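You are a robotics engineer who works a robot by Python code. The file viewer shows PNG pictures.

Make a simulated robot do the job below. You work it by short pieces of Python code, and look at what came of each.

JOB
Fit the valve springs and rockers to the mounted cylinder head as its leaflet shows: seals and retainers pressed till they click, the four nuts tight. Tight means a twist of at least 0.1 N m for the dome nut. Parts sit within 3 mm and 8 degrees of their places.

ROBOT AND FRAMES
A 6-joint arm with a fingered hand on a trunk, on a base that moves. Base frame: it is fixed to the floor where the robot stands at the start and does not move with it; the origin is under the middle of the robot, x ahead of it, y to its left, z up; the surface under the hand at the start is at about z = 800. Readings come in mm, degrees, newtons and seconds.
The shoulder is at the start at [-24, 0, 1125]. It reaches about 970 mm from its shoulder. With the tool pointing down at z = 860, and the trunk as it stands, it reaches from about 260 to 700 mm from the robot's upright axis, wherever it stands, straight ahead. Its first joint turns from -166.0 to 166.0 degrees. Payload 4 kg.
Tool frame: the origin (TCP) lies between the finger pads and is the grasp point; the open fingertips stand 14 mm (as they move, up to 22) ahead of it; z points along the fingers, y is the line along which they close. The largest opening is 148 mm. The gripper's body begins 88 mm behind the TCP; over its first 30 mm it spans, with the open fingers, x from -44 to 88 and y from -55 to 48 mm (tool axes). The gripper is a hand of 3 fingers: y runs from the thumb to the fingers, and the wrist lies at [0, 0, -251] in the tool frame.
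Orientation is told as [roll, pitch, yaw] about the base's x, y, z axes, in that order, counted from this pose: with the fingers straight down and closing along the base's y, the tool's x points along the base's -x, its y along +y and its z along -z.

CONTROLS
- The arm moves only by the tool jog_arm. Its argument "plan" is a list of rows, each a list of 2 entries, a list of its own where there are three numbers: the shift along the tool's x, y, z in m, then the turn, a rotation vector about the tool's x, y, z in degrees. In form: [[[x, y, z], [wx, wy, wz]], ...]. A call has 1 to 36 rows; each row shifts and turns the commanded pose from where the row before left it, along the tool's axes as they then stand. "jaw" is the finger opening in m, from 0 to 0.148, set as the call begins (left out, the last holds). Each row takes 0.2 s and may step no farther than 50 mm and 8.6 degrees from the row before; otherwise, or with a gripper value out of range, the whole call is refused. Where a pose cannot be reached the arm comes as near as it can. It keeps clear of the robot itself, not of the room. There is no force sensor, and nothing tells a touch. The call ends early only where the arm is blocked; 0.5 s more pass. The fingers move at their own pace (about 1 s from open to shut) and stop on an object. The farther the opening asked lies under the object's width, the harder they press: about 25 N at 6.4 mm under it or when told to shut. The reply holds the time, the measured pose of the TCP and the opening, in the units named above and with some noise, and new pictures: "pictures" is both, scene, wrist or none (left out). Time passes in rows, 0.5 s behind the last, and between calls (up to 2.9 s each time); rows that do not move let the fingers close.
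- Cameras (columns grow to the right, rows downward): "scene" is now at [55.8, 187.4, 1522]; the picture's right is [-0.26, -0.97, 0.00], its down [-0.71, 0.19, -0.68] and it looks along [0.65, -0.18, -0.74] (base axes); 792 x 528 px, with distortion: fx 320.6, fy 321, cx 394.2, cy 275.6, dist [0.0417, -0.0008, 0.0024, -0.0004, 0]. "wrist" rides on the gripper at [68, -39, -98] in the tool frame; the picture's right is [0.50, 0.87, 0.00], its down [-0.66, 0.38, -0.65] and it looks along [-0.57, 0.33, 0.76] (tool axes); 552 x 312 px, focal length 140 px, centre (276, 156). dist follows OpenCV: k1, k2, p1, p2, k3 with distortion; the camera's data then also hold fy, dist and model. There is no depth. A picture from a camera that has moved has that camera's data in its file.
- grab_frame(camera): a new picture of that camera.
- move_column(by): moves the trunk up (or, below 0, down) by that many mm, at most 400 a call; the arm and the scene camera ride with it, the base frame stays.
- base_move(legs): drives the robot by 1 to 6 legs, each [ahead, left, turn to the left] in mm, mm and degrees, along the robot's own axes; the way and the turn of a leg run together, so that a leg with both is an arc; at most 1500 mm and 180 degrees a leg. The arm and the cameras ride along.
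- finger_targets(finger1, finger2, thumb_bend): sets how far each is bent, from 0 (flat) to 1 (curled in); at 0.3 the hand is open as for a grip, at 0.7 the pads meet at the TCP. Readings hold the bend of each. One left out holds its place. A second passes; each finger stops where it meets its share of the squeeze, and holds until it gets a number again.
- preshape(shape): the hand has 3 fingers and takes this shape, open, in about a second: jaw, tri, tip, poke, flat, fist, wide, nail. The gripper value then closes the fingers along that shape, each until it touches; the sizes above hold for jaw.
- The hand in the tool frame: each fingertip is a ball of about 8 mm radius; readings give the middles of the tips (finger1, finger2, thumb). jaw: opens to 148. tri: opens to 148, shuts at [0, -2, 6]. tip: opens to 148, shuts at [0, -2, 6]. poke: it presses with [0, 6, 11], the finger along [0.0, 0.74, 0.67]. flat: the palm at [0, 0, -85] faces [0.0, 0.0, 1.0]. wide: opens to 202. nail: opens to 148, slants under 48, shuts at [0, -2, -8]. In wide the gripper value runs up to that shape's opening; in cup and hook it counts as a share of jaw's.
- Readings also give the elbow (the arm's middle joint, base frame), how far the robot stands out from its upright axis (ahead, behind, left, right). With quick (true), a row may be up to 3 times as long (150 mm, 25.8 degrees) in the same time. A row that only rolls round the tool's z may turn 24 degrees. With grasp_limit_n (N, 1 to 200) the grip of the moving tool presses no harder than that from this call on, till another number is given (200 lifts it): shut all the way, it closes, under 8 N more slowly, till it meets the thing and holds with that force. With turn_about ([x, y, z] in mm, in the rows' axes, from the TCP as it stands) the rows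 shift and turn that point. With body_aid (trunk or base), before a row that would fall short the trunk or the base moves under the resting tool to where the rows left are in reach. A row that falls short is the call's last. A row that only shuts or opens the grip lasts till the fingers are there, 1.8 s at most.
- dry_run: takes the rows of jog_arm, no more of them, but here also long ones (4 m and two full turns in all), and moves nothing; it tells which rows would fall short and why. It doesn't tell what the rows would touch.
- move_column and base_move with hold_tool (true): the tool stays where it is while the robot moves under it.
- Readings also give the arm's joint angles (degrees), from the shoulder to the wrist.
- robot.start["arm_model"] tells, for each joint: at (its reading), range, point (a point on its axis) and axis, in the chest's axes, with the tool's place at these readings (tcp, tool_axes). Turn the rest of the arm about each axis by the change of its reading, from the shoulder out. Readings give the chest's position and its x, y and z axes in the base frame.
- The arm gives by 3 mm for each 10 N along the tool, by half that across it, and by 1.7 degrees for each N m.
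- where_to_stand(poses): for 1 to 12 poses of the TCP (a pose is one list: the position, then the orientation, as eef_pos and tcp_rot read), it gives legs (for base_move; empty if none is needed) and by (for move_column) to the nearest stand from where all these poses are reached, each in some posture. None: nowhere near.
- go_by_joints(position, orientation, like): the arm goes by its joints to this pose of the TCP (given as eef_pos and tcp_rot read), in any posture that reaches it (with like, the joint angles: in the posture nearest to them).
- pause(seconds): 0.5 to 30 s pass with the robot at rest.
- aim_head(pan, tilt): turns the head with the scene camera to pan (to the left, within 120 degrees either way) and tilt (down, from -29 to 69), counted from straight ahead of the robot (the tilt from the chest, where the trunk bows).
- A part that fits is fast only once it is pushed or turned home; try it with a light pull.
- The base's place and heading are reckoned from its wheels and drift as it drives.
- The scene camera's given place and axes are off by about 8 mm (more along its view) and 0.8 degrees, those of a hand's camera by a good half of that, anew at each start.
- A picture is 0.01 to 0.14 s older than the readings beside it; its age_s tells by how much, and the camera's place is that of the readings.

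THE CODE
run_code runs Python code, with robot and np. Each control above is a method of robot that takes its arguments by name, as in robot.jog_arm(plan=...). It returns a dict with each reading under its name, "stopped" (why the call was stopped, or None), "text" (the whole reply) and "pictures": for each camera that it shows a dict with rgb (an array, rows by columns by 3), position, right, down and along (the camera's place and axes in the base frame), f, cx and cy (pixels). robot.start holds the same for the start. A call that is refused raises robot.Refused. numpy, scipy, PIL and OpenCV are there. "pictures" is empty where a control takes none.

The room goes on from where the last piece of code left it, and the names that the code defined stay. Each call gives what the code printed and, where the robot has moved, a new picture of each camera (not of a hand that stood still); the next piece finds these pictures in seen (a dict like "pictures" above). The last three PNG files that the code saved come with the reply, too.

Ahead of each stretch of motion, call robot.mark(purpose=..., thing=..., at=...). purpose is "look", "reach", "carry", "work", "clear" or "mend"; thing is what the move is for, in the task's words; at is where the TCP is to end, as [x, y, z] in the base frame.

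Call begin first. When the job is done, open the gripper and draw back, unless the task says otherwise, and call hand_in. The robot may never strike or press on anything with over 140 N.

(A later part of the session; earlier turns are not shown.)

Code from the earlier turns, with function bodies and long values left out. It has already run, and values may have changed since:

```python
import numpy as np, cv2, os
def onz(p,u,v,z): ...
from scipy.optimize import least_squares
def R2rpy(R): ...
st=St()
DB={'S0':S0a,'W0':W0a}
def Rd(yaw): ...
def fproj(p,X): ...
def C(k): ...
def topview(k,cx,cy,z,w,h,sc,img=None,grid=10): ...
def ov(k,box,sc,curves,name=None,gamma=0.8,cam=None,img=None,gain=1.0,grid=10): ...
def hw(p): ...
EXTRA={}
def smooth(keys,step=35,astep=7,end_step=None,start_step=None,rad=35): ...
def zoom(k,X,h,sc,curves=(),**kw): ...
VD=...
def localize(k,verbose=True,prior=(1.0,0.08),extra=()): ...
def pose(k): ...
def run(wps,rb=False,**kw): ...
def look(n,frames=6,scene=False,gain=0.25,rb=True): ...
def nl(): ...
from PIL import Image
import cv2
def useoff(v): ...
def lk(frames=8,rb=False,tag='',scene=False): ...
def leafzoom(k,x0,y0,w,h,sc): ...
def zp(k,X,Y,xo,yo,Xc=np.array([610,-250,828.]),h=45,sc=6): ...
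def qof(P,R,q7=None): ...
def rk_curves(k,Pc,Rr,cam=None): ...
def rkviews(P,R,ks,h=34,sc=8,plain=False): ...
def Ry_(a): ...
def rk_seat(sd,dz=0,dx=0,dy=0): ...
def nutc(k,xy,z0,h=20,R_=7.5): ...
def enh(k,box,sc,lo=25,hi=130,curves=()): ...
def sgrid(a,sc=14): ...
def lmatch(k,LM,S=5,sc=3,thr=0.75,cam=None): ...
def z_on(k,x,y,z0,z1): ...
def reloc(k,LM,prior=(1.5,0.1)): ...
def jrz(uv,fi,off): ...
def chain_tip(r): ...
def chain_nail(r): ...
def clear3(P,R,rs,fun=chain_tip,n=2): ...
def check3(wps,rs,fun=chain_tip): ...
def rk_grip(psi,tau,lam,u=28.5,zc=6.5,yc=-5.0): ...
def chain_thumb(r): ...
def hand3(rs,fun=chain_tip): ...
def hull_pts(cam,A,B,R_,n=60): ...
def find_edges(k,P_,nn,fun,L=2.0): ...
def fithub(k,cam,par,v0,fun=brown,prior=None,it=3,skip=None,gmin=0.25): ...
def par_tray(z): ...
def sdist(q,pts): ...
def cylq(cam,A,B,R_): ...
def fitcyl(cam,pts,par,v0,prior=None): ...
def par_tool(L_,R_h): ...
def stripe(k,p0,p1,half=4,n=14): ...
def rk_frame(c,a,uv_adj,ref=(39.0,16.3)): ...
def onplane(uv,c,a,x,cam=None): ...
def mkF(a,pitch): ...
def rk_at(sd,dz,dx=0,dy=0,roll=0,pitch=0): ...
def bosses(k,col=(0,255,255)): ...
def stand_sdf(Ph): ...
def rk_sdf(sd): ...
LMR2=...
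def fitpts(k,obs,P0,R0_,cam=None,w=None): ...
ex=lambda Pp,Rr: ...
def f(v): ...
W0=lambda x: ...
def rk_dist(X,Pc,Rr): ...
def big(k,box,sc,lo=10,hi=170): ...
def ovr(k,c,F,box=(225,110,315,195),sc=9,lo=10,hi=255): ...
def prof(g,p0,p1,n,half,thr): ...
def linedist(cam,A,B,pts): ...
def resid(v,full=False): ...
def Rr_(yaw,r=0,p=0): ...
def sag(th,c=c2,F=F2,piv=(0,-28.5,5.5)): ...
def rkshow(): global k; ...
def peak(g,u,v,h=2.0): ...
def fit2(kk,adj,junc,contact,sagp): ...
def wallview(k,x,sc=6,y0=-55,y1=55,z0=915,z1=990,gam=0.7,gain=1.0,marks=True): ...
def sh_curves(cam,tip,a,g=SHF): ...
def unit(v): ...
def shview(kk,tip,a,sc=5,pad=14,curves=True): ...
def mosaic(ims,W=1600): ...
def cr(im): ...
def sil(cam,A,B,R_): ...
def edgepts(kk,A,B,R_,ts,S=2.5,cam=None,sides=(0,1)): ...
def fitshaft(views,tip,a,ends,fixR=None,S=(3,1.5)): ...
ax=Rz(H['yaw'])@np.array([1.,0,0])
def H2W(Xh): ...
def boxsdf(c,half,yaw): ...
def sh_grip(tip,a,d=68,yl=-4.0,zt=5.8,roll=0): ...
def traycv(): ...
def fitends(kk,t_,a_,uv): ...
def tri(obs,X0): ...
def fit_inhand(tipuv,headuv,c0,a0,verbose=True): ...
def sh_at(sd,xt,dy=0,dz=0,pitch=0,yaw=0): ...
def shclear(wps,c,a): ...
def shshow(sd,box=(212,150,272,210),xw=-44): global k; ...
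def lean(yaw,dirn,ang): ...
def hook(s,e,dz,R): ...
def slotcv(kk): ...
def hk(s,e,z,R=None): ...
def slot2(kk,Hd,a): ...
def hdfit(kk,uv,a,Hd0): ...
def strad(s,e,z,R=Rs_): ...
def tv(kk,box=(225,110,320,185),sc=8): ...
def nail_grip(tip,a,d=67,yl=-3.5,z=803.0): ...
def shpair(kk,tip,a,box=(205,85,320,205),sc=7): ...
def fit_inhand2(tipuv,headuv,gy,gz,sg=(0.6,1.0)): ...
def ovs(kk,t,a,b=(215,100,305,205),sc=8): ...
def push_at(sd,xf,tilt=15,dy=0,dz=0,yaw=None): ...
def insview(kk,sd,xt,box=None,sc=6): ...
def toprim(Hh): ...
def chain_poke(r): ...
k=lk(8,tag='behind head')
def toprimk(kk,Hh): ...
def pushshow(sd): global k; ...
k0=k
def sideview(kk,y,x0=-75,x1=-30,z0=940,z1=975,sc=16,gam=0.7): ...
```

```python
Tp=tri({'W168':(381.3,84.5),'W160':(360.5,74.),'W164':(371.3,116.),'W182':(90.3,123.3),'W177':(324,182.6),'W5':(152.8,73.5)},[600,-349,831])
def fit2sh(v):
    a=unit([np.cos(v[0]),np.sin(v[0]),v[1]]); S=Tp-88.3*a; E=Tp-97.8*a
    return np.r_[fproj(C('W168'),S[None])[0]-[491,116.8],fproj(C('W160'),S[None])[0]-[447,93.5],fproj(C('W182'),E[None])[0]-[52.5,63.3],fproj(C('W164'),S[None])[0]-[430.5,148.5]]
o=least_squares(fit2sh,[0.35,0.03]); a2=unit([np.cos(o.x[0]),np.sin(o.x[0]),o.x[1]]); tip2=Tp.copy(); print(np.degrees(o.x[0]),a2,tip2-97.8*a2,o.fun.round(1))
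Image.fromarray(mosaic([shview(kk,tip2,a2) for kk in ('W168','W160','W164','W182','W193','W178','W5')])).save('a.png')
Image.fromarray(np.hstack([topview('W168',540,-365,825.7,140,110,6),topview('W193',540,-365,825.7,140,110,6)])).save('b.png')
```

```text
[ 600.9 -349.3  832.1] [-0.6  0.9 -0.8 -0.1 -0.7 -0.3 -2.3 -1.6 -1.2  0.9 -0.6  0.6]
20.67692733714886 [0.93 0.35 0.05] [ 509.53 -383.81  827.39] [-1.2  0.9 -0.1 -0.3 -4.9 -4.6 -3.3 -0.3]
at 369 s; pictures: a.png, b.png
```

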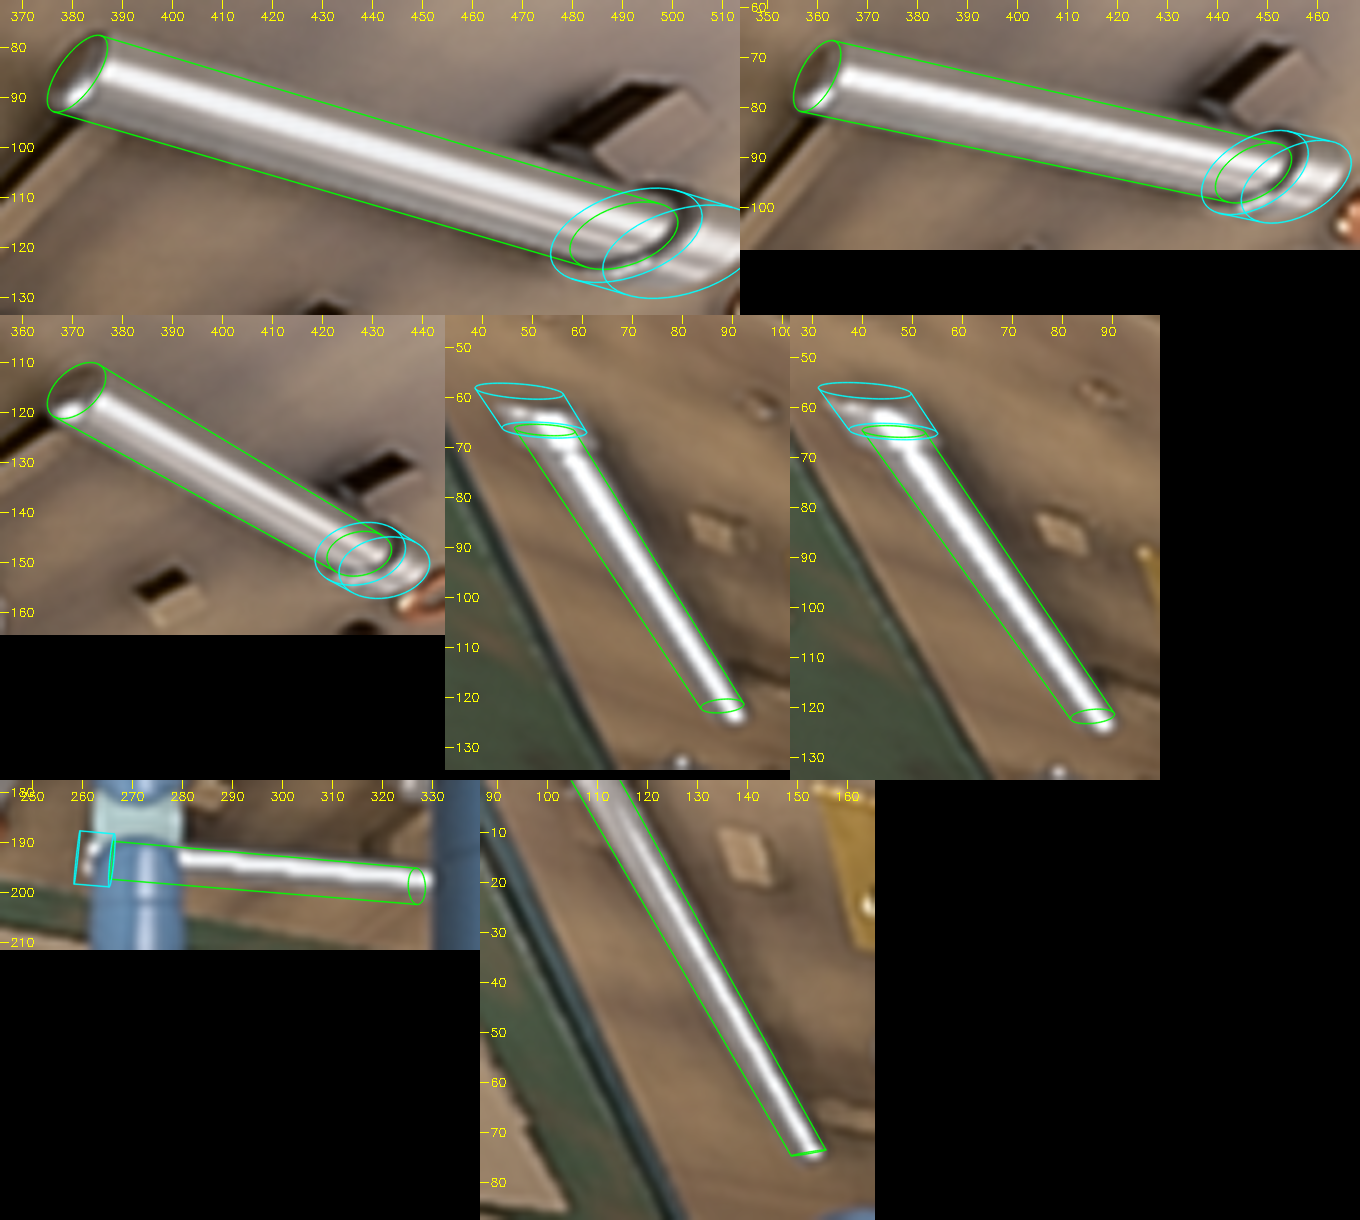

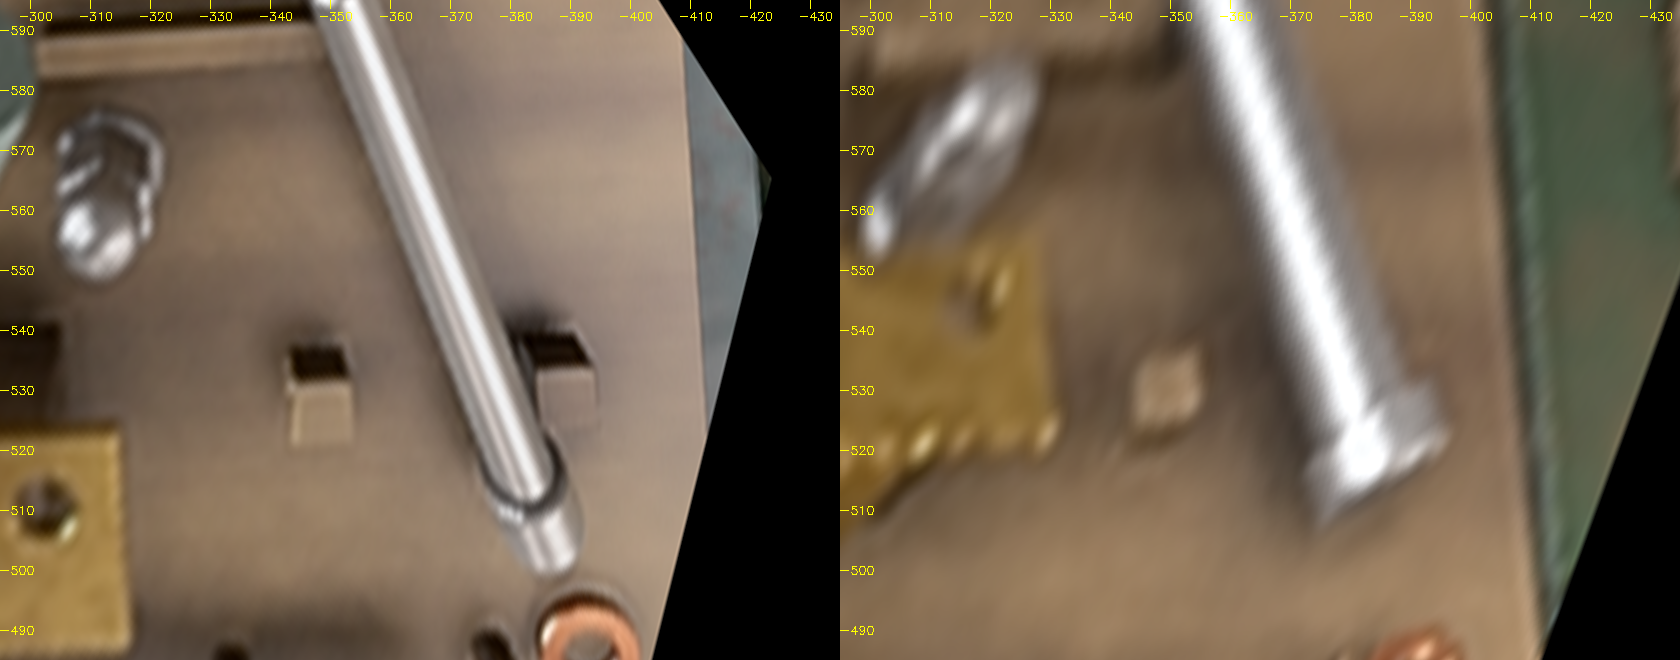

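```python
tip2=np.array([601.8,-349.1,831.5]); a2=unit([np.cos(np.radians(20.7)),np.sin(np.radians(20.7)),0.036])
EXTRA['blkA']=boxsdf(np.array([527,-348,823.4]),np.array([5,5,2.3]),4); EXTRA['blkB']=boxsdf(np.array([529,-389,823.4]),np.array([5,5,2.3]),4)
Pg,Rg2=nail_grip(tip2,a2,67,-4.0,823.4); print(Pg,clear3(Pg,Rg2,(23,)*3,chain_nail,5),qof(Pg,Rg2,-150))
robot.mark(purpose="clear", thing="shaft", at=[405,-185,990])
P1=st.P.copy(); R1=st.R.copy()
keys=[(P1,R1),(P1-22*ax+[0,0,2],R1),(np.array([402,-135,985.]),lean(-66,185,7)),(np.array([408,-185,990.]),lean(-42,185,2))]
wps=smooth(keys,30,8,None,8,rad=15)
for w_ in wps: print(w_[0].round(1),np.round(R2rpy(w_[1]),1))
check3(wps[1:],(17,17,0),chain_poke); print(clear3(*wps[-1][:2],(82,82,82),chain_tip,2))
r=run(wps)
k=lk(8,tag='after shaft1',scene=True)
Image.fromarray(insview(k,-1,44.5,None,7)).save('a.png')
ks='S'+k[1:]
Image.fromarray(np.hstack([zoom(ks,hw([-20,0,956]),30,13,sh_curves(C(ks),hw([44.5,-22.8,956]),ax)),zoom(ks,hw([-20,0,956]),30,13,[],gamma=0.7)])).save('c.png')
```

```text
[ 537.75 -369.03  823.4 ] [(2.3, 'traybox', 'f0l2'), (3.8, 'rtray', 'f1l1'), (5.1, 'blkB', 'f2l2'), (7.2, 'blkA', 'f0l2'), (23.5, 'plate', 'f1l1')] (array([  33.,   62.,    0.,   55.,    5.,   57., -146.]), 0.0)
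[426.  -96.9 962.3] [ 12.   -0.  -85.2]
[ 413.7 -101.3  965.3] [ 11.7  -0.2 -84.1]
[ 408.5 -113.5  972.5] [  9.8  -1.2 -77.2]
[ 404.6 -127.1  980.1] [  7.8  -1.9 -70.3]
[ 403.2 -141.1  985. ] [  6.   -2.3 -63.3]
[ 404.5 -155.6  987.1] [  4.5  -2.2 -56.2]
[ 406.2 -170.3  988.5] [  2.9  -1.9 -49.1]
[ 408. -185.  990.] [  1.5  -1.4 -42. ]
rows 7 min clear (21.4, 'tower', 'f2l2') at row 0
[(48.6, 'cboss', 'f0l2'), (55.0, 'rim', 'f0l2')]
t 372.0 pos [408.8, -187.2, 990.5] rot [1.5, -1.6, -42.0] w 0.1 stop None | err [ 0.8 -2.2  0.5] aerr [-0.13 -0.2   0.02] | q [24.9, 17.1, 0.0, 109.6, 5.9, 44.6, -76.7]
  tips [[16.1, 9.8, -33.1], [-16.5, 10.0, -32.5], [0.2, 0.1, 6.0]] [0.78, 0.78, 0.9]
  loc W203 [-0.96  0.14 -0.9  -0.06  0.1   0.08] n {'rim': 2, 'table': 119, 'leaf': 19} med 0.21 sd [0.18 0.24 0.2 ]
  true [ 408.14 -186.64  990.28] true-cmd [ 0.14 -1.64  0.28] [-0.19 -0.04  0.1 ]
  raw offset [ 1.84 -3.64  1.98] after shaft1
at 372 s; pictures: scene, wrist, a.png, c.png
```

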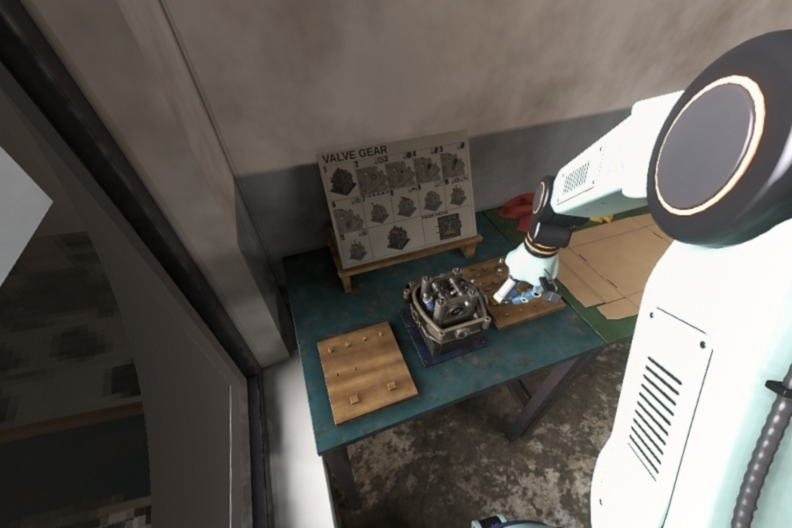

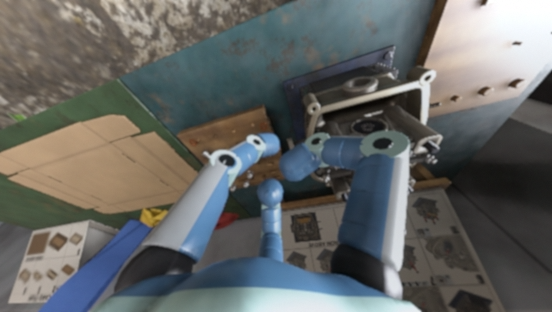

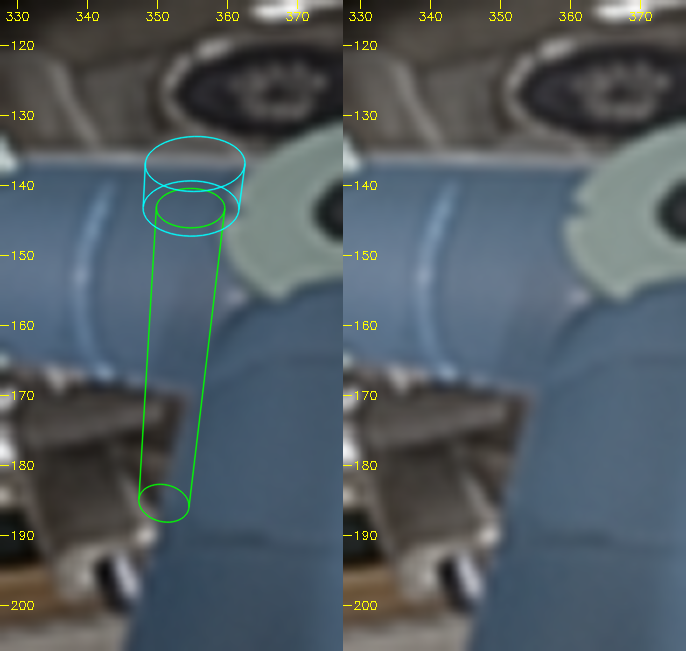

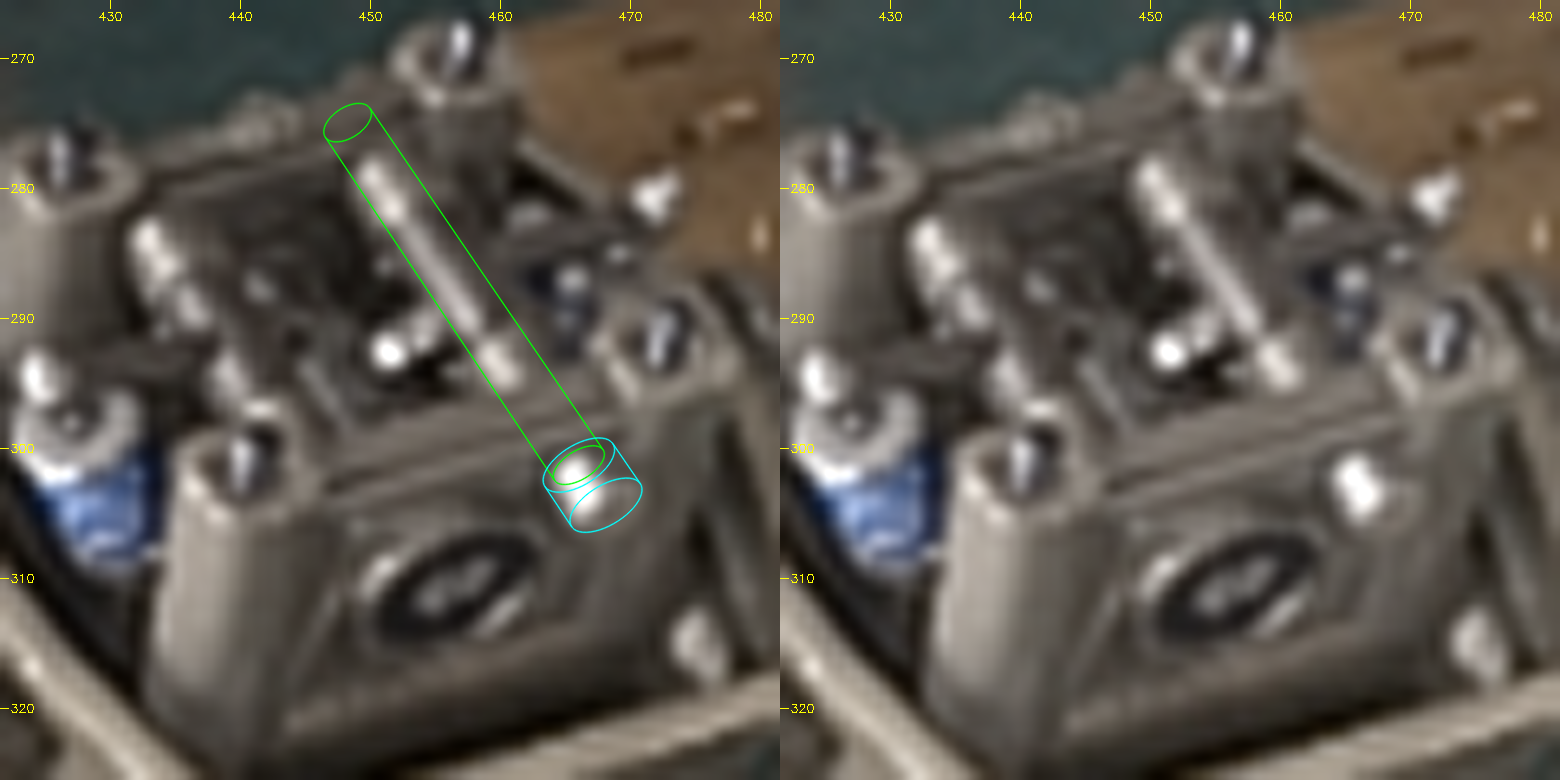

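```python
robot.mark(purpose="reach", thing="shaft", at=[float(x) for x in Pg])
r=robot.preshape(shape='nail'); st.last=r
useoff((2.5,-2.5,2.0))
keys=[(st.P.copy(),st.R.copy()),(np.array([495,-315,930.]),Rd(0)),(Pg+[-4,6,50],Rg2),(Pg+[0,0,16],Rg2)]
wps=smooth(keys,40,8,10,25,rad=50)
for w_ in wps: print(w_[0].round(1),np.round(R2rpy(w_[1]),1))
check3(wps[:5],(82,82,82),chain_tip); check3(wps,(23,23,23),chain_nail)
r=run(wps,jaw=0.030,grasp_limit_n=200)
k=lk(10,tag='above shaft2'); P,R=pose(k)
Image.fromarray(shpair(k,tip2,a2)).save('a.png'); print('shaft in tool',R.T@(tip2-67*a2-P),R.T@a2)
blk=[(np.array([[522,-343,825.7],[532,-343,825.7],[532,-353,825.7],[522,-353,825.7],[522,-343,825.7]]),(255,255,0)),(np.array([[524,-384,825.7],[534,-384,825.7],[534,-394,825.7],[524,-394,825.7],[524,-384,825.7]]),(255,255,0))]
Image.fromarray(ov(k,(150,20,450,260),5,traycv()+blk+sh_curves(C(k),tip2,a2),grid=20)).save('b.png')
```

```text
[ 424.2 -208.7  979.5] [  1.1  -1.2 -34.5]
[ 440.5 -233.1  968.1] [  0.8  -1.  -26.6]
[ 456.8 -257.5  956.8] [  0.5  -0.7 -18.6]
[ 473.  -282.   945.4] [  0.3  -0.4 -10.7]
[ 489.  -305.3  932.2] [ 0.1 -0.1 -2.8]
[ 504.5 -326.4  915.1] [0.  0.  5.1]
[ 519.5 -345.3  894.2] [ 0.   0.  13.1]
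[ 532.4 -361.5  871.6] [ 0.   0.  20.7]
[ 536.3 -366.8  851.8] [ 0.   0.  20.7]
[ 537.8 -369.   839.4] [ 0.   0.  20.7]
rows 5 min clear (26.7, 'cboss', 'f0l2') at row 1
rows 10 min clear (11.1, 'rtray', 'f1l1') at row 9
t 375.4 pos [538.0, -370.4, 841.9] rot [0.0, 0.1, 20.8] w 30.1 stop None | err [ 0.25 -1.37  2.5 ] aerr [-0.04  0.09  0.1 ] | q [33.3, 60.0, 0.0, 55.1, 4.8, 58.8, -146.3]
  tips [[18.4, 10.2, -9.3], [-17.9, 10.4, -8.4], [0.2, -25.9, -6.7]] [0.69, 0.69, 0.54]
  loc W204 [ 0.35  0.26  0.25  0.01 -0.    0.01] n {'table': 10} med 0.77 sd [0.42 0.46 0.71]
  true [ 537.35 -368.73  843.59] true-cmd [-0.4   0.3   4.19] [0.11 0.12 0.08]
  raw offset [ 2.1  -2.2   6.19] above shaft2
shaft in tool [-0.28 -4.46 14.49] [-1.   -0.   -0.04]
at 375 s; pictures: scene, wrist, a.png, b.png
```

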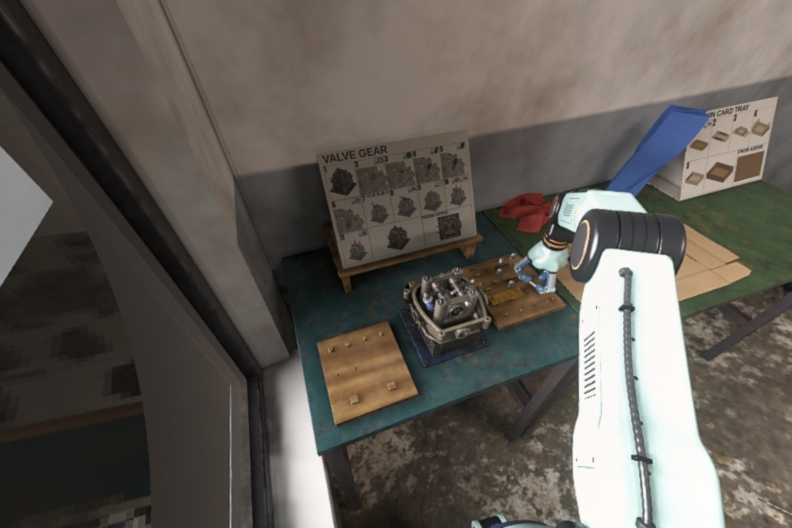

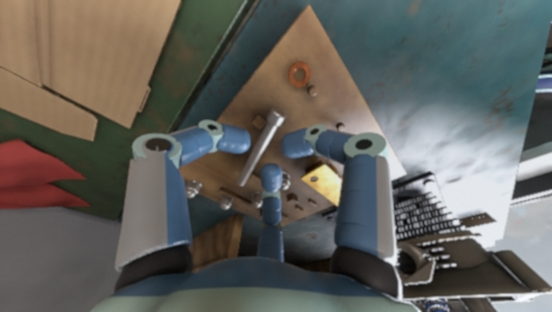

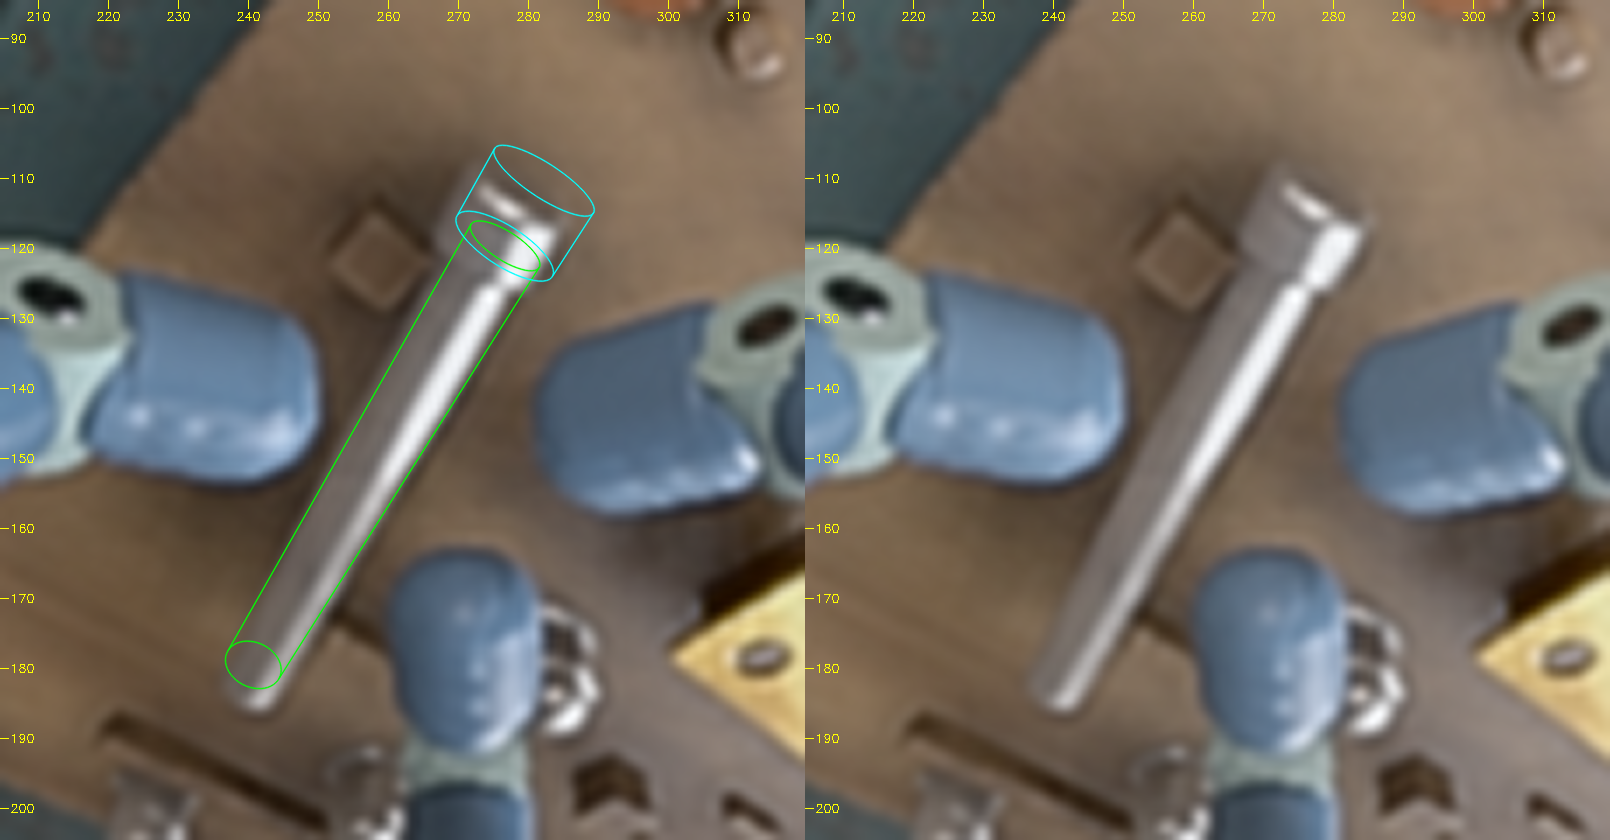

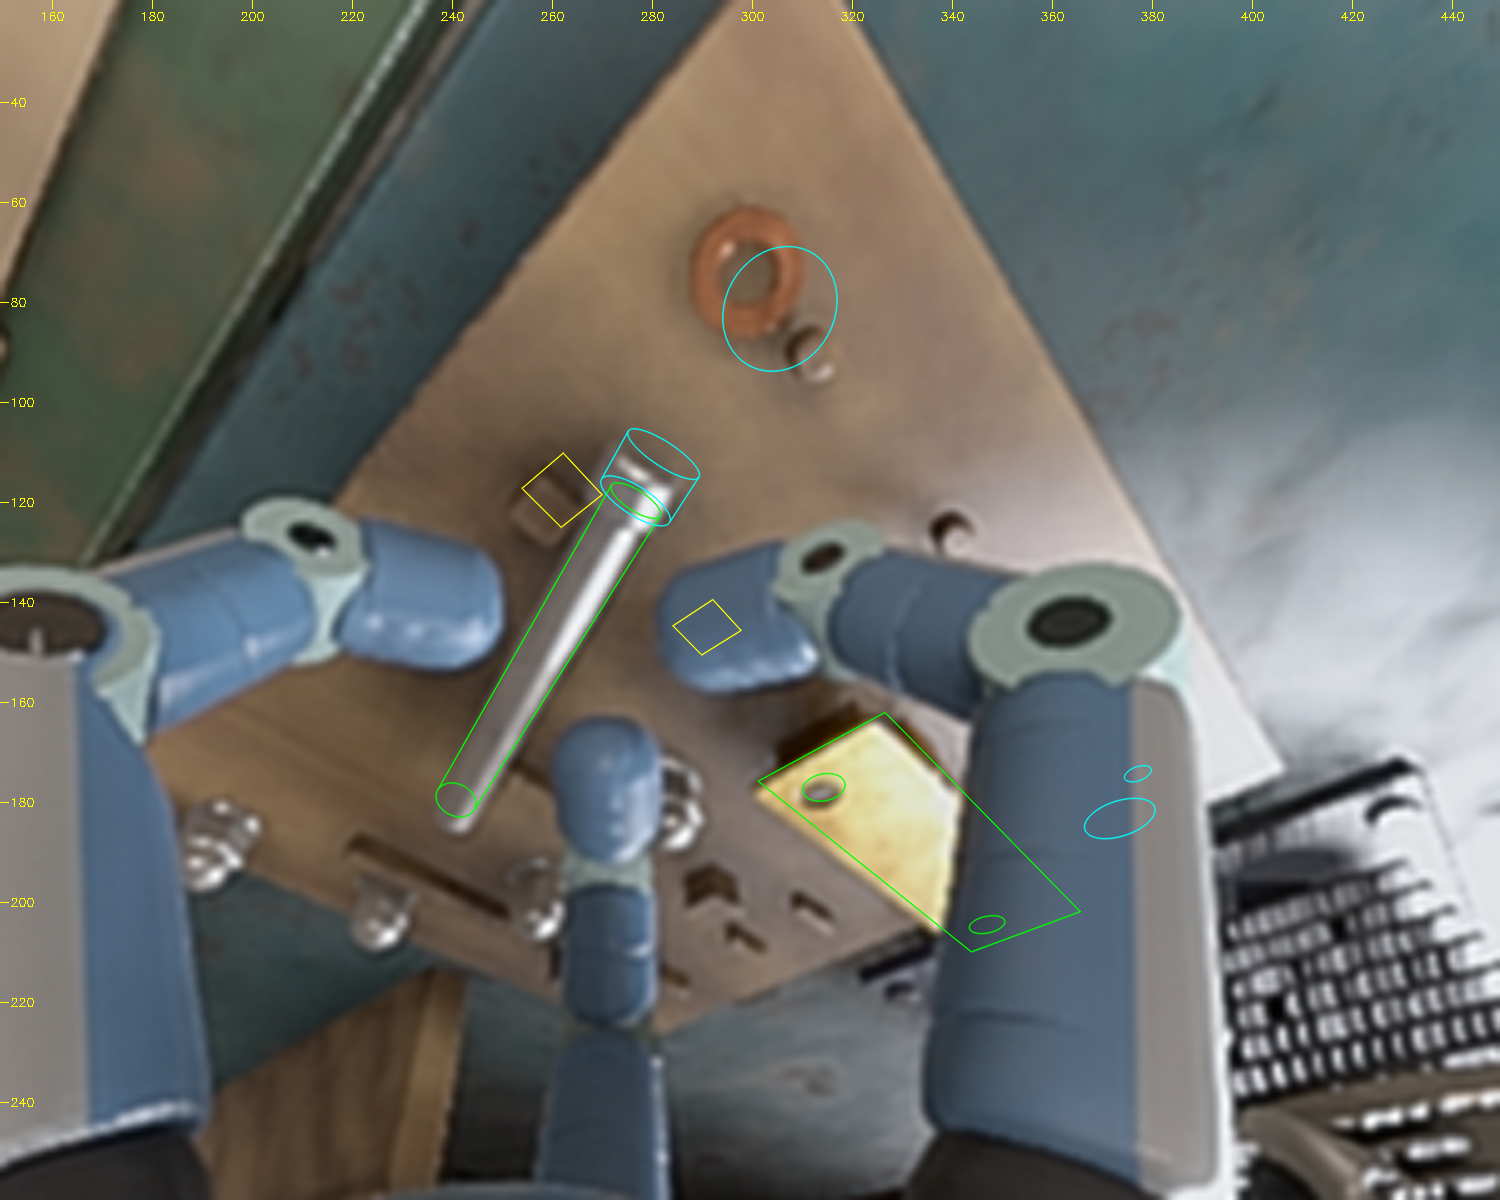

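```python
ex=lmatch('W167',LMR2); print(type(ex),ex[:2])
Image.fromarray(mosaic([ov(k,(292,155,345,212),12,[],grid=5),ov(k,(395,160,420,185),14,[],grid=5),ov(k,(270,212,300,235),14,[],grid=5),ov(k,(295,0,322,22),14,[],grid=5),ov(k,(248,108,292,135),12,[],grid=5)])).save('a.png')
for kk,uv in (('W177',(449,118.5)),('W178',(472.5,131)),('W161',(539,99))): print(kk,onz(C(kk),*uv,821.2))
```

```text
<class 'list'> [(array([ 537.2 , -316.63,  840.  ]), array([399.55, 166.05])), (array([ 506.89, -317.51,  840.  ]), array([420.93, 182.33]))]
W177 [ 667.6  -193.81  821.2 ]
W178 [ 664.41 -194.15  821.2 ]
W161 [ 457.89 -419.57  821.2 ]
at 375 s; pictures: a.png
```

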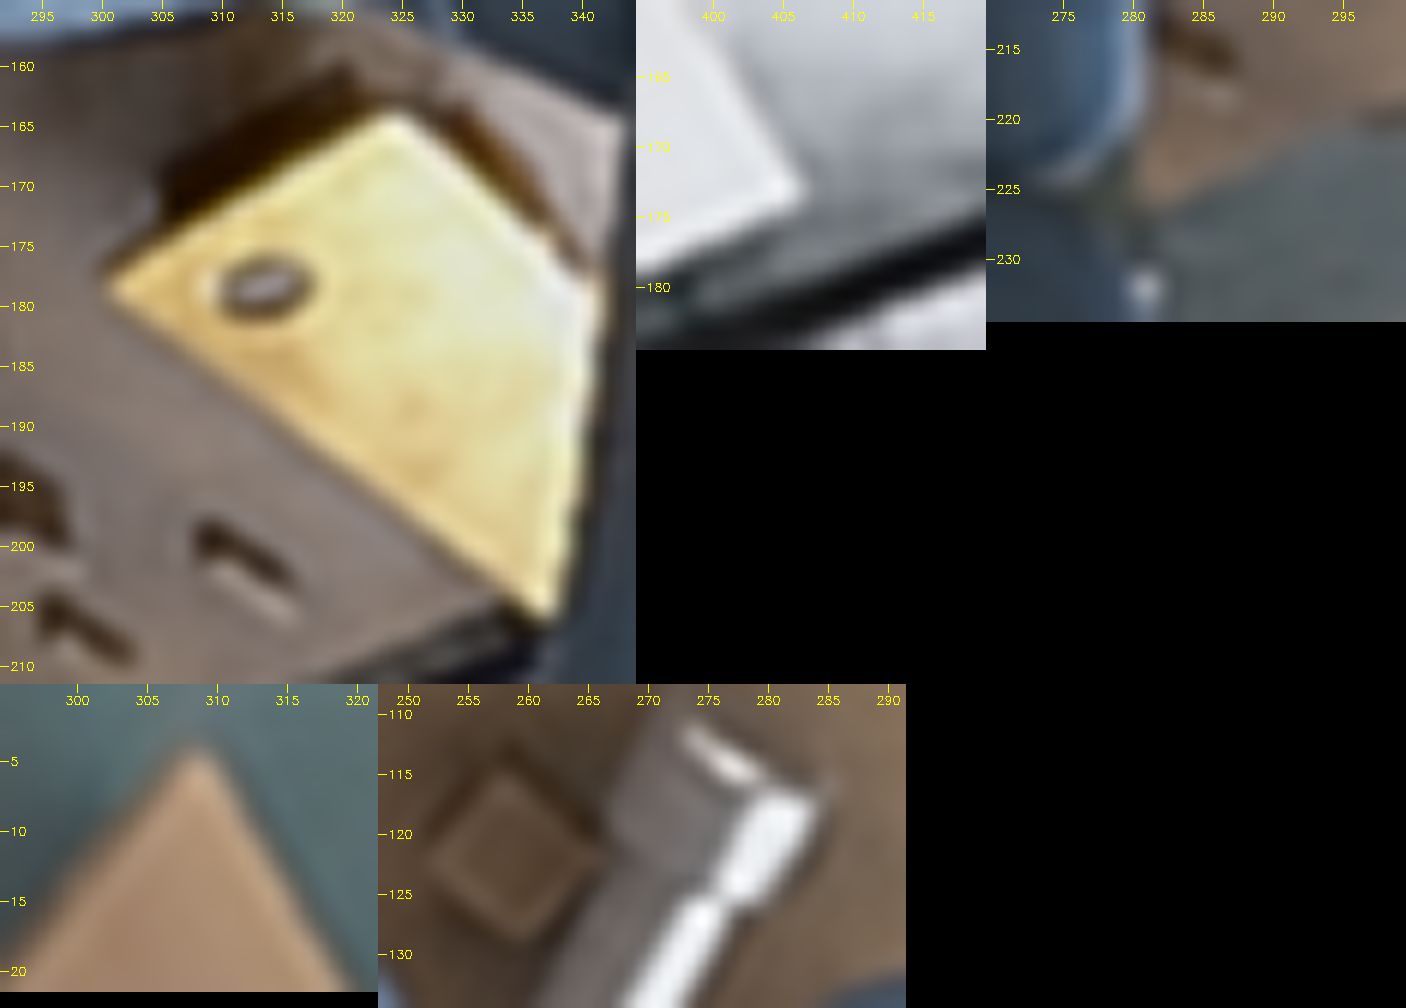

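```python
def reloc2(k,ex,prior=(3,0.1)):
    VD.pop(k,None); ex=[(np.array(X,float),np.array(u,float)) for X,u in ex]; localize(k,True,prior,ex); P,R=pose(k); st.Pt,st.Rt=P,R
    m=P-(st.P-st.off); print('  true',P,'raw',m,'res',np.round([fproj(C(k),X[None])[0]-u for X,u in ex],1).tolist()); return P,R
ex=[((537.3,-316.3,840),(299.7,178.5)),((507,-317.6,840),(324.3,163.3)),((527.4,-305.3,840),(313.5,178.5)),((440.35,-209,821.2),(407,173.3)),((665.5,-192,821.2),(282,226.7)),((457.9,-419.6,821.2),(308.6,3)),((529,-389,825.7),(258.6,121.7))]
P,R=reloc2(k,ex)
def shfree(kk,tipuv,headuv,slope,z0,sz):
    c=C(kk)
    def f(v):
        a=unit([np.cos(v[3]),np.sin(v[3]),v[4]]); t=v[:3]
        return np.r_[(fproj(c,t[None])[0]-tipuv)/0.4,(fproj(c,(t-97.8*a)[None])[0]-headuv)/0.4,(v[4]-slope)/0.008,((t-67*a)[2]-z0)/sz]
    o=least_squares(f,np.r_[tip2,0.36,slope]); a=unit([np.cos(o.x[3]),np.sin(o.x[3]),o.x[4]]); print(o.x[:3],np.degrees(o.x[3]),o.x[4],'grip',o.x[:3]-67*a,o.fun.round(1)); return o.x[:3],a
shfree(k,np.array([240.2,182.6]),np.array([278.3,112.8]),0.036,829.1,10)
tip2,a2=shfree(k,np.array([240.2,182.6]),np.array([278.3,112.8]),0.036,829.1,0.7)
Image.fromarray(shpair(k,tip2,a2)).save('a.png'); print('shaft in tool',R.T@(tip2-67*a2-P),R.T@a2)
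```

```text
loc W204 [-1.01  1.72 -2.16  0.02  0.01 -0.01] n {'table': 10, 'x': 7} med 1.31 sd [0.36 0.39 0.47]
  true [ 535.99 -367.26  841.18] raw [ 0.74 -0.73  3.78] res [[0.2, -1.3], [0.7, 0.2], [-0.3, -0.1], [1.1, 2.4], [-2.6, 1.3], [3.2, 0.5], [0.8, -2.9]]
[ 602.5  -346.06  831.89] 22.592070157334085 0.03602524091185652 grip [ 540.68 -371.78  829.48] [ 0. -0. -0.  0.  0.  0.]
[ 602.62 -345.98  831.69] 22.565965395537887 0.03727699459140358 grip [ 540.8  -371.67  829.19] [ 0.  -0.2 -0.   0.1  0.2  0.1]
shaft in tool [-2.95 -5.86 11.97] [-1.    0.03 -0.04]
at 375 s; pictures: a.png
```

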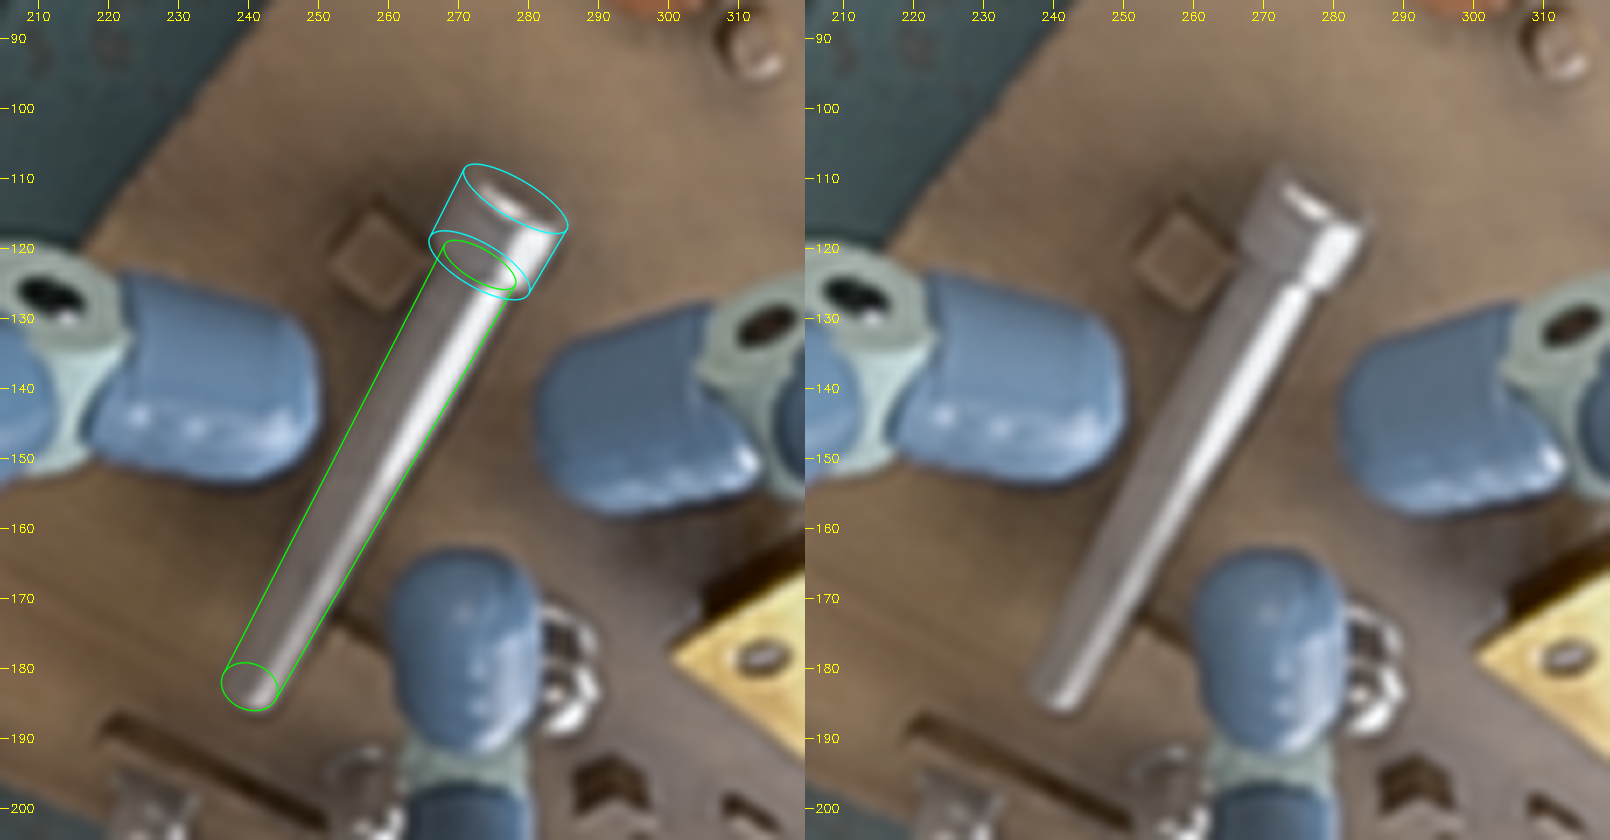

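```python
useoff((0.9,-0.9,3.6))
a2g=unit([np.cos(np.radians(22.2)),np.sin(np.radians(22.2)),0.036])
Pg,Rg2=sh_grip(tip2-67*a2+67*a2g,a2g,67,-4.5,-5.8); print(Pg,R2rpy(Rg2),clear3(Pg,Rg2,(21,21,26),chain_nail,4))
r=run([(Pg+[0,0,8],Rg2,50),(Pg+[0,0,2],Rg2,50),(Pg,Rg2,50)])
k=look(nl(),10,rb=False)
LM3=[('W204',np.array(X,float),7) for X,u in ex[:3]]+[('W204',onz(C('W204'),258.6,121.7,825.7),8),('W204',onz(C('W204'),299,74,822.5),14),('W204',onz(C('W204'),312,91,824),7),('W204',onz(C('W204'),407,173.3,821.2),7),('W204',onz(C('W204'),340,126,824),7)]
P,R=reloc(k,LM3,(3,0.1))
Image.fromarray(shpair(k,tip2,a2)).save('a.png'); print('shaft in tool',R.T@(tip2-67*a2-P),R.T@a2)
```

```text
[ 539.29 -367.42  823.4 ] [-0.   -2.06 22.2 ] [(1.6, 'traybox', 'f0l2'), (3.4, 'rtray', 'f1l1'), (5.1, 'blkA', 'f0l2'), (7.7, 'blkB', 'f2l2')]
t 376.5 pos [541.6, -368.5, 823.2] rot [0.0, -2.1, 22.2] w 30.0 stop None | err [ 2.31 -1.08 -0.2 ] aerr [ 0.01 -0.04  0.  ] | q [33.7, 61.6, 0.0, 55.2, 7.1, 55.8, -149.5]
  tips [[19.9, 11.9, -7.3], [-19.6, 12.2, -8.1], [0.1, -22.5, -7.8]] [0.67, 0.67, 0.55]
  loc W205 [ 0.39  2.26  1.45  0.04  0.01 -0.03] n {'table': 3} med 0.53 sd [0.53 0.58 0.71]
  true [ 541.97 -368.97  823.98] true-cmd [ 2.68 -1.55  0.58] [-0.06  0.   -0.07]
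  loc W205 [-1.51  3.75 -0.73  0.02 -0.02 -0.08] n {'table': 3, 'x': 3} med 0.38 sd [0.23 0.26 0.35]
  true [ 540.16 -367.57  821.8 ] true-cmd [ 0.87 -0.14 -1.59] raw [ 1.77 -1.04  2.01]
shaft in tool [ 0.69 -4.05 -7.41] [-1.    0.01 -0.  ]
at 376 s; pictures: scene, wrist, a.png
```

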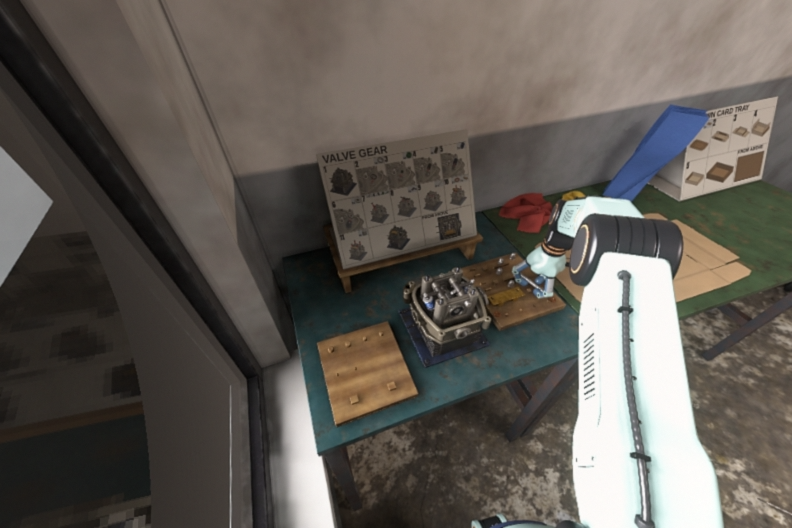

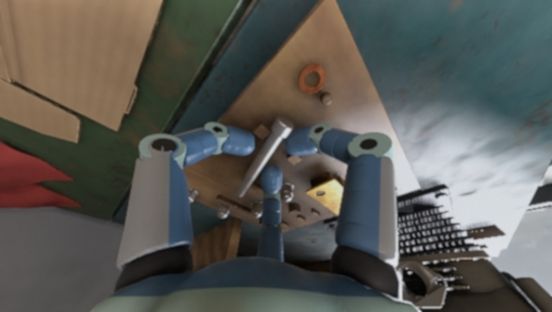

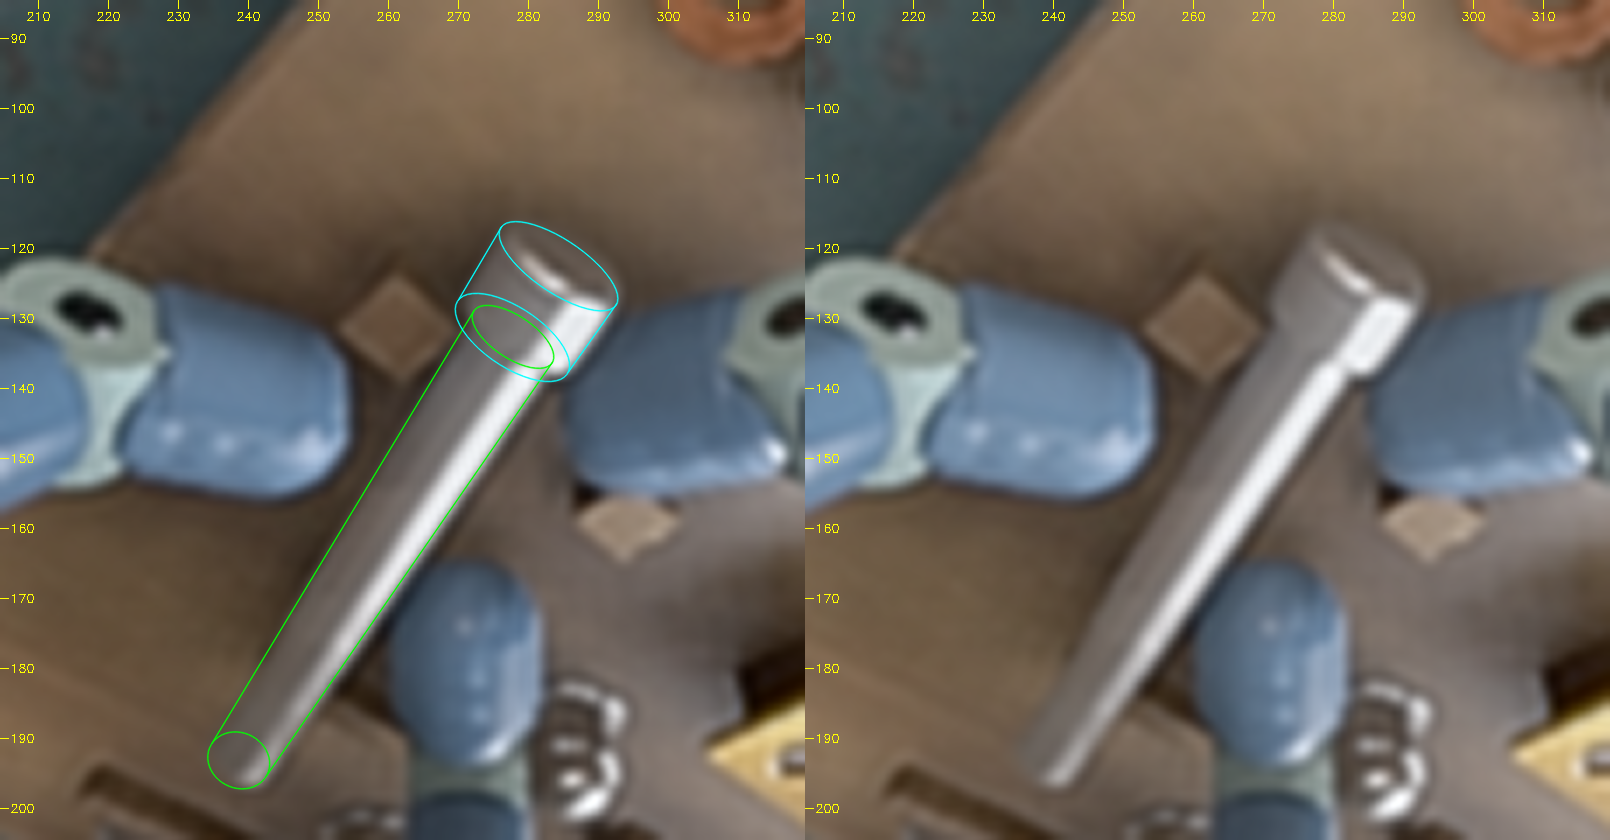

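```python
r=run([(Pg,Rg2,50)],hold=2,jaw=0.0,grasp_limit_n=5)
k1=look(nl(),4,rb=False)
tp=np.array(r['fingertips']); gap=tp[:2,1].mean()-tp[2,1]; print('gap',gap)
assert 19<gap<26
r=run([(Pg,Rg2,50)],hold=1,jaw=0.0,grasp_limit_n=9)
robot.mark(purpose="carry", thing="shaft", at=[float(x) for x in sh_at(1,-24)[0]])
r=run([(Pg+[0,0,5],Rg2,50),(Pg+[0,0,13],Rg2,50),(Pg+[-3,2,23],Rg2,50),(Pg+[-9,7,36],Rg2,50)])
k=look(nl(),8,rb=False)
b=(215,100,305,205)
Image.fromarray(np.hstack([ovr(k1,None,None,b,8,10,200),ovr(k,None,None,b,8,10,200)])).save('a.png')
```

```text
t 378.2 pos [541.6, -368.3, 823.4] rot [-0.2, -2.1, 22.0] w 7.9 stop None | err [ 2.31 -0.88  0.  ] aerr [-0.17 -0.11 -0.21] | q [33.7, 61.6, 0.0, 55.3, 7.1, 55.8, -149.4]
  tips [[5.7, 5.1, -8.2], [-7.0, 4.2, -9.5], [0.3, -15.6, -8.5]] [0.74, 0.74, 0.59]
  loc W206 [ 0.33  2.11  1.36  0.04  0.01 -0.03] n {'table': 3} med 0.45 sd [0.52 0.57 0.71]
  true [ 541.95 -368.87  824.09] true-cmd [ 2.67 -1.44  0.69] [-0.08 -0.01 -0.1 ]
gap 20.25
t 378.7 pos [541.7, -368.5, 823.2] rot [-0.1, -2.1, 22.0] w 6.8 stop None | err [ 2.41 -1.08 -0.2 ] aerr [-0.08 -0.07 -0.2 ] | q [33.7, 61.6, 0.0, 55.2, 7.1, 55.8, -149.4]
  tips [[5.7, 5.1, -8.2], [-5.8, 5.7, -9.0], [0.3, -15.6, -8.5]] [0.75, 0.75, 0.59]
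t 380.0 pos [532.5, -363.4, 859.5] rot [-0.2, -2.1, 22.0] w 6.4 stop None | err [ 2.21 -2.98  0.1 ] aerr [-0.17 -0.11 -0.21] | q [33.9, 56.0, 0.0, 60.8, 7.2, 55.8, -149.7]
  tips [[6.3, 4.1, -7.8], [-6.3, 4.5, -8.8], [0.3, -15.6, -8.5]] [0.75, 0.75, 0.59]
  loc W207 [ 0.46  1.6   0.12  0.02 -0.01 -0.02] n {'table': 14} med 0.58 sd [0.4  0.44 0.72]
  true [ 532.14 -363.46  859.72] true-cmd [ 1.85 -3.03  0.32] [ 0.01 -0.09 -0.12]
at 380 s; pictures: scene, wrist, a.png
```

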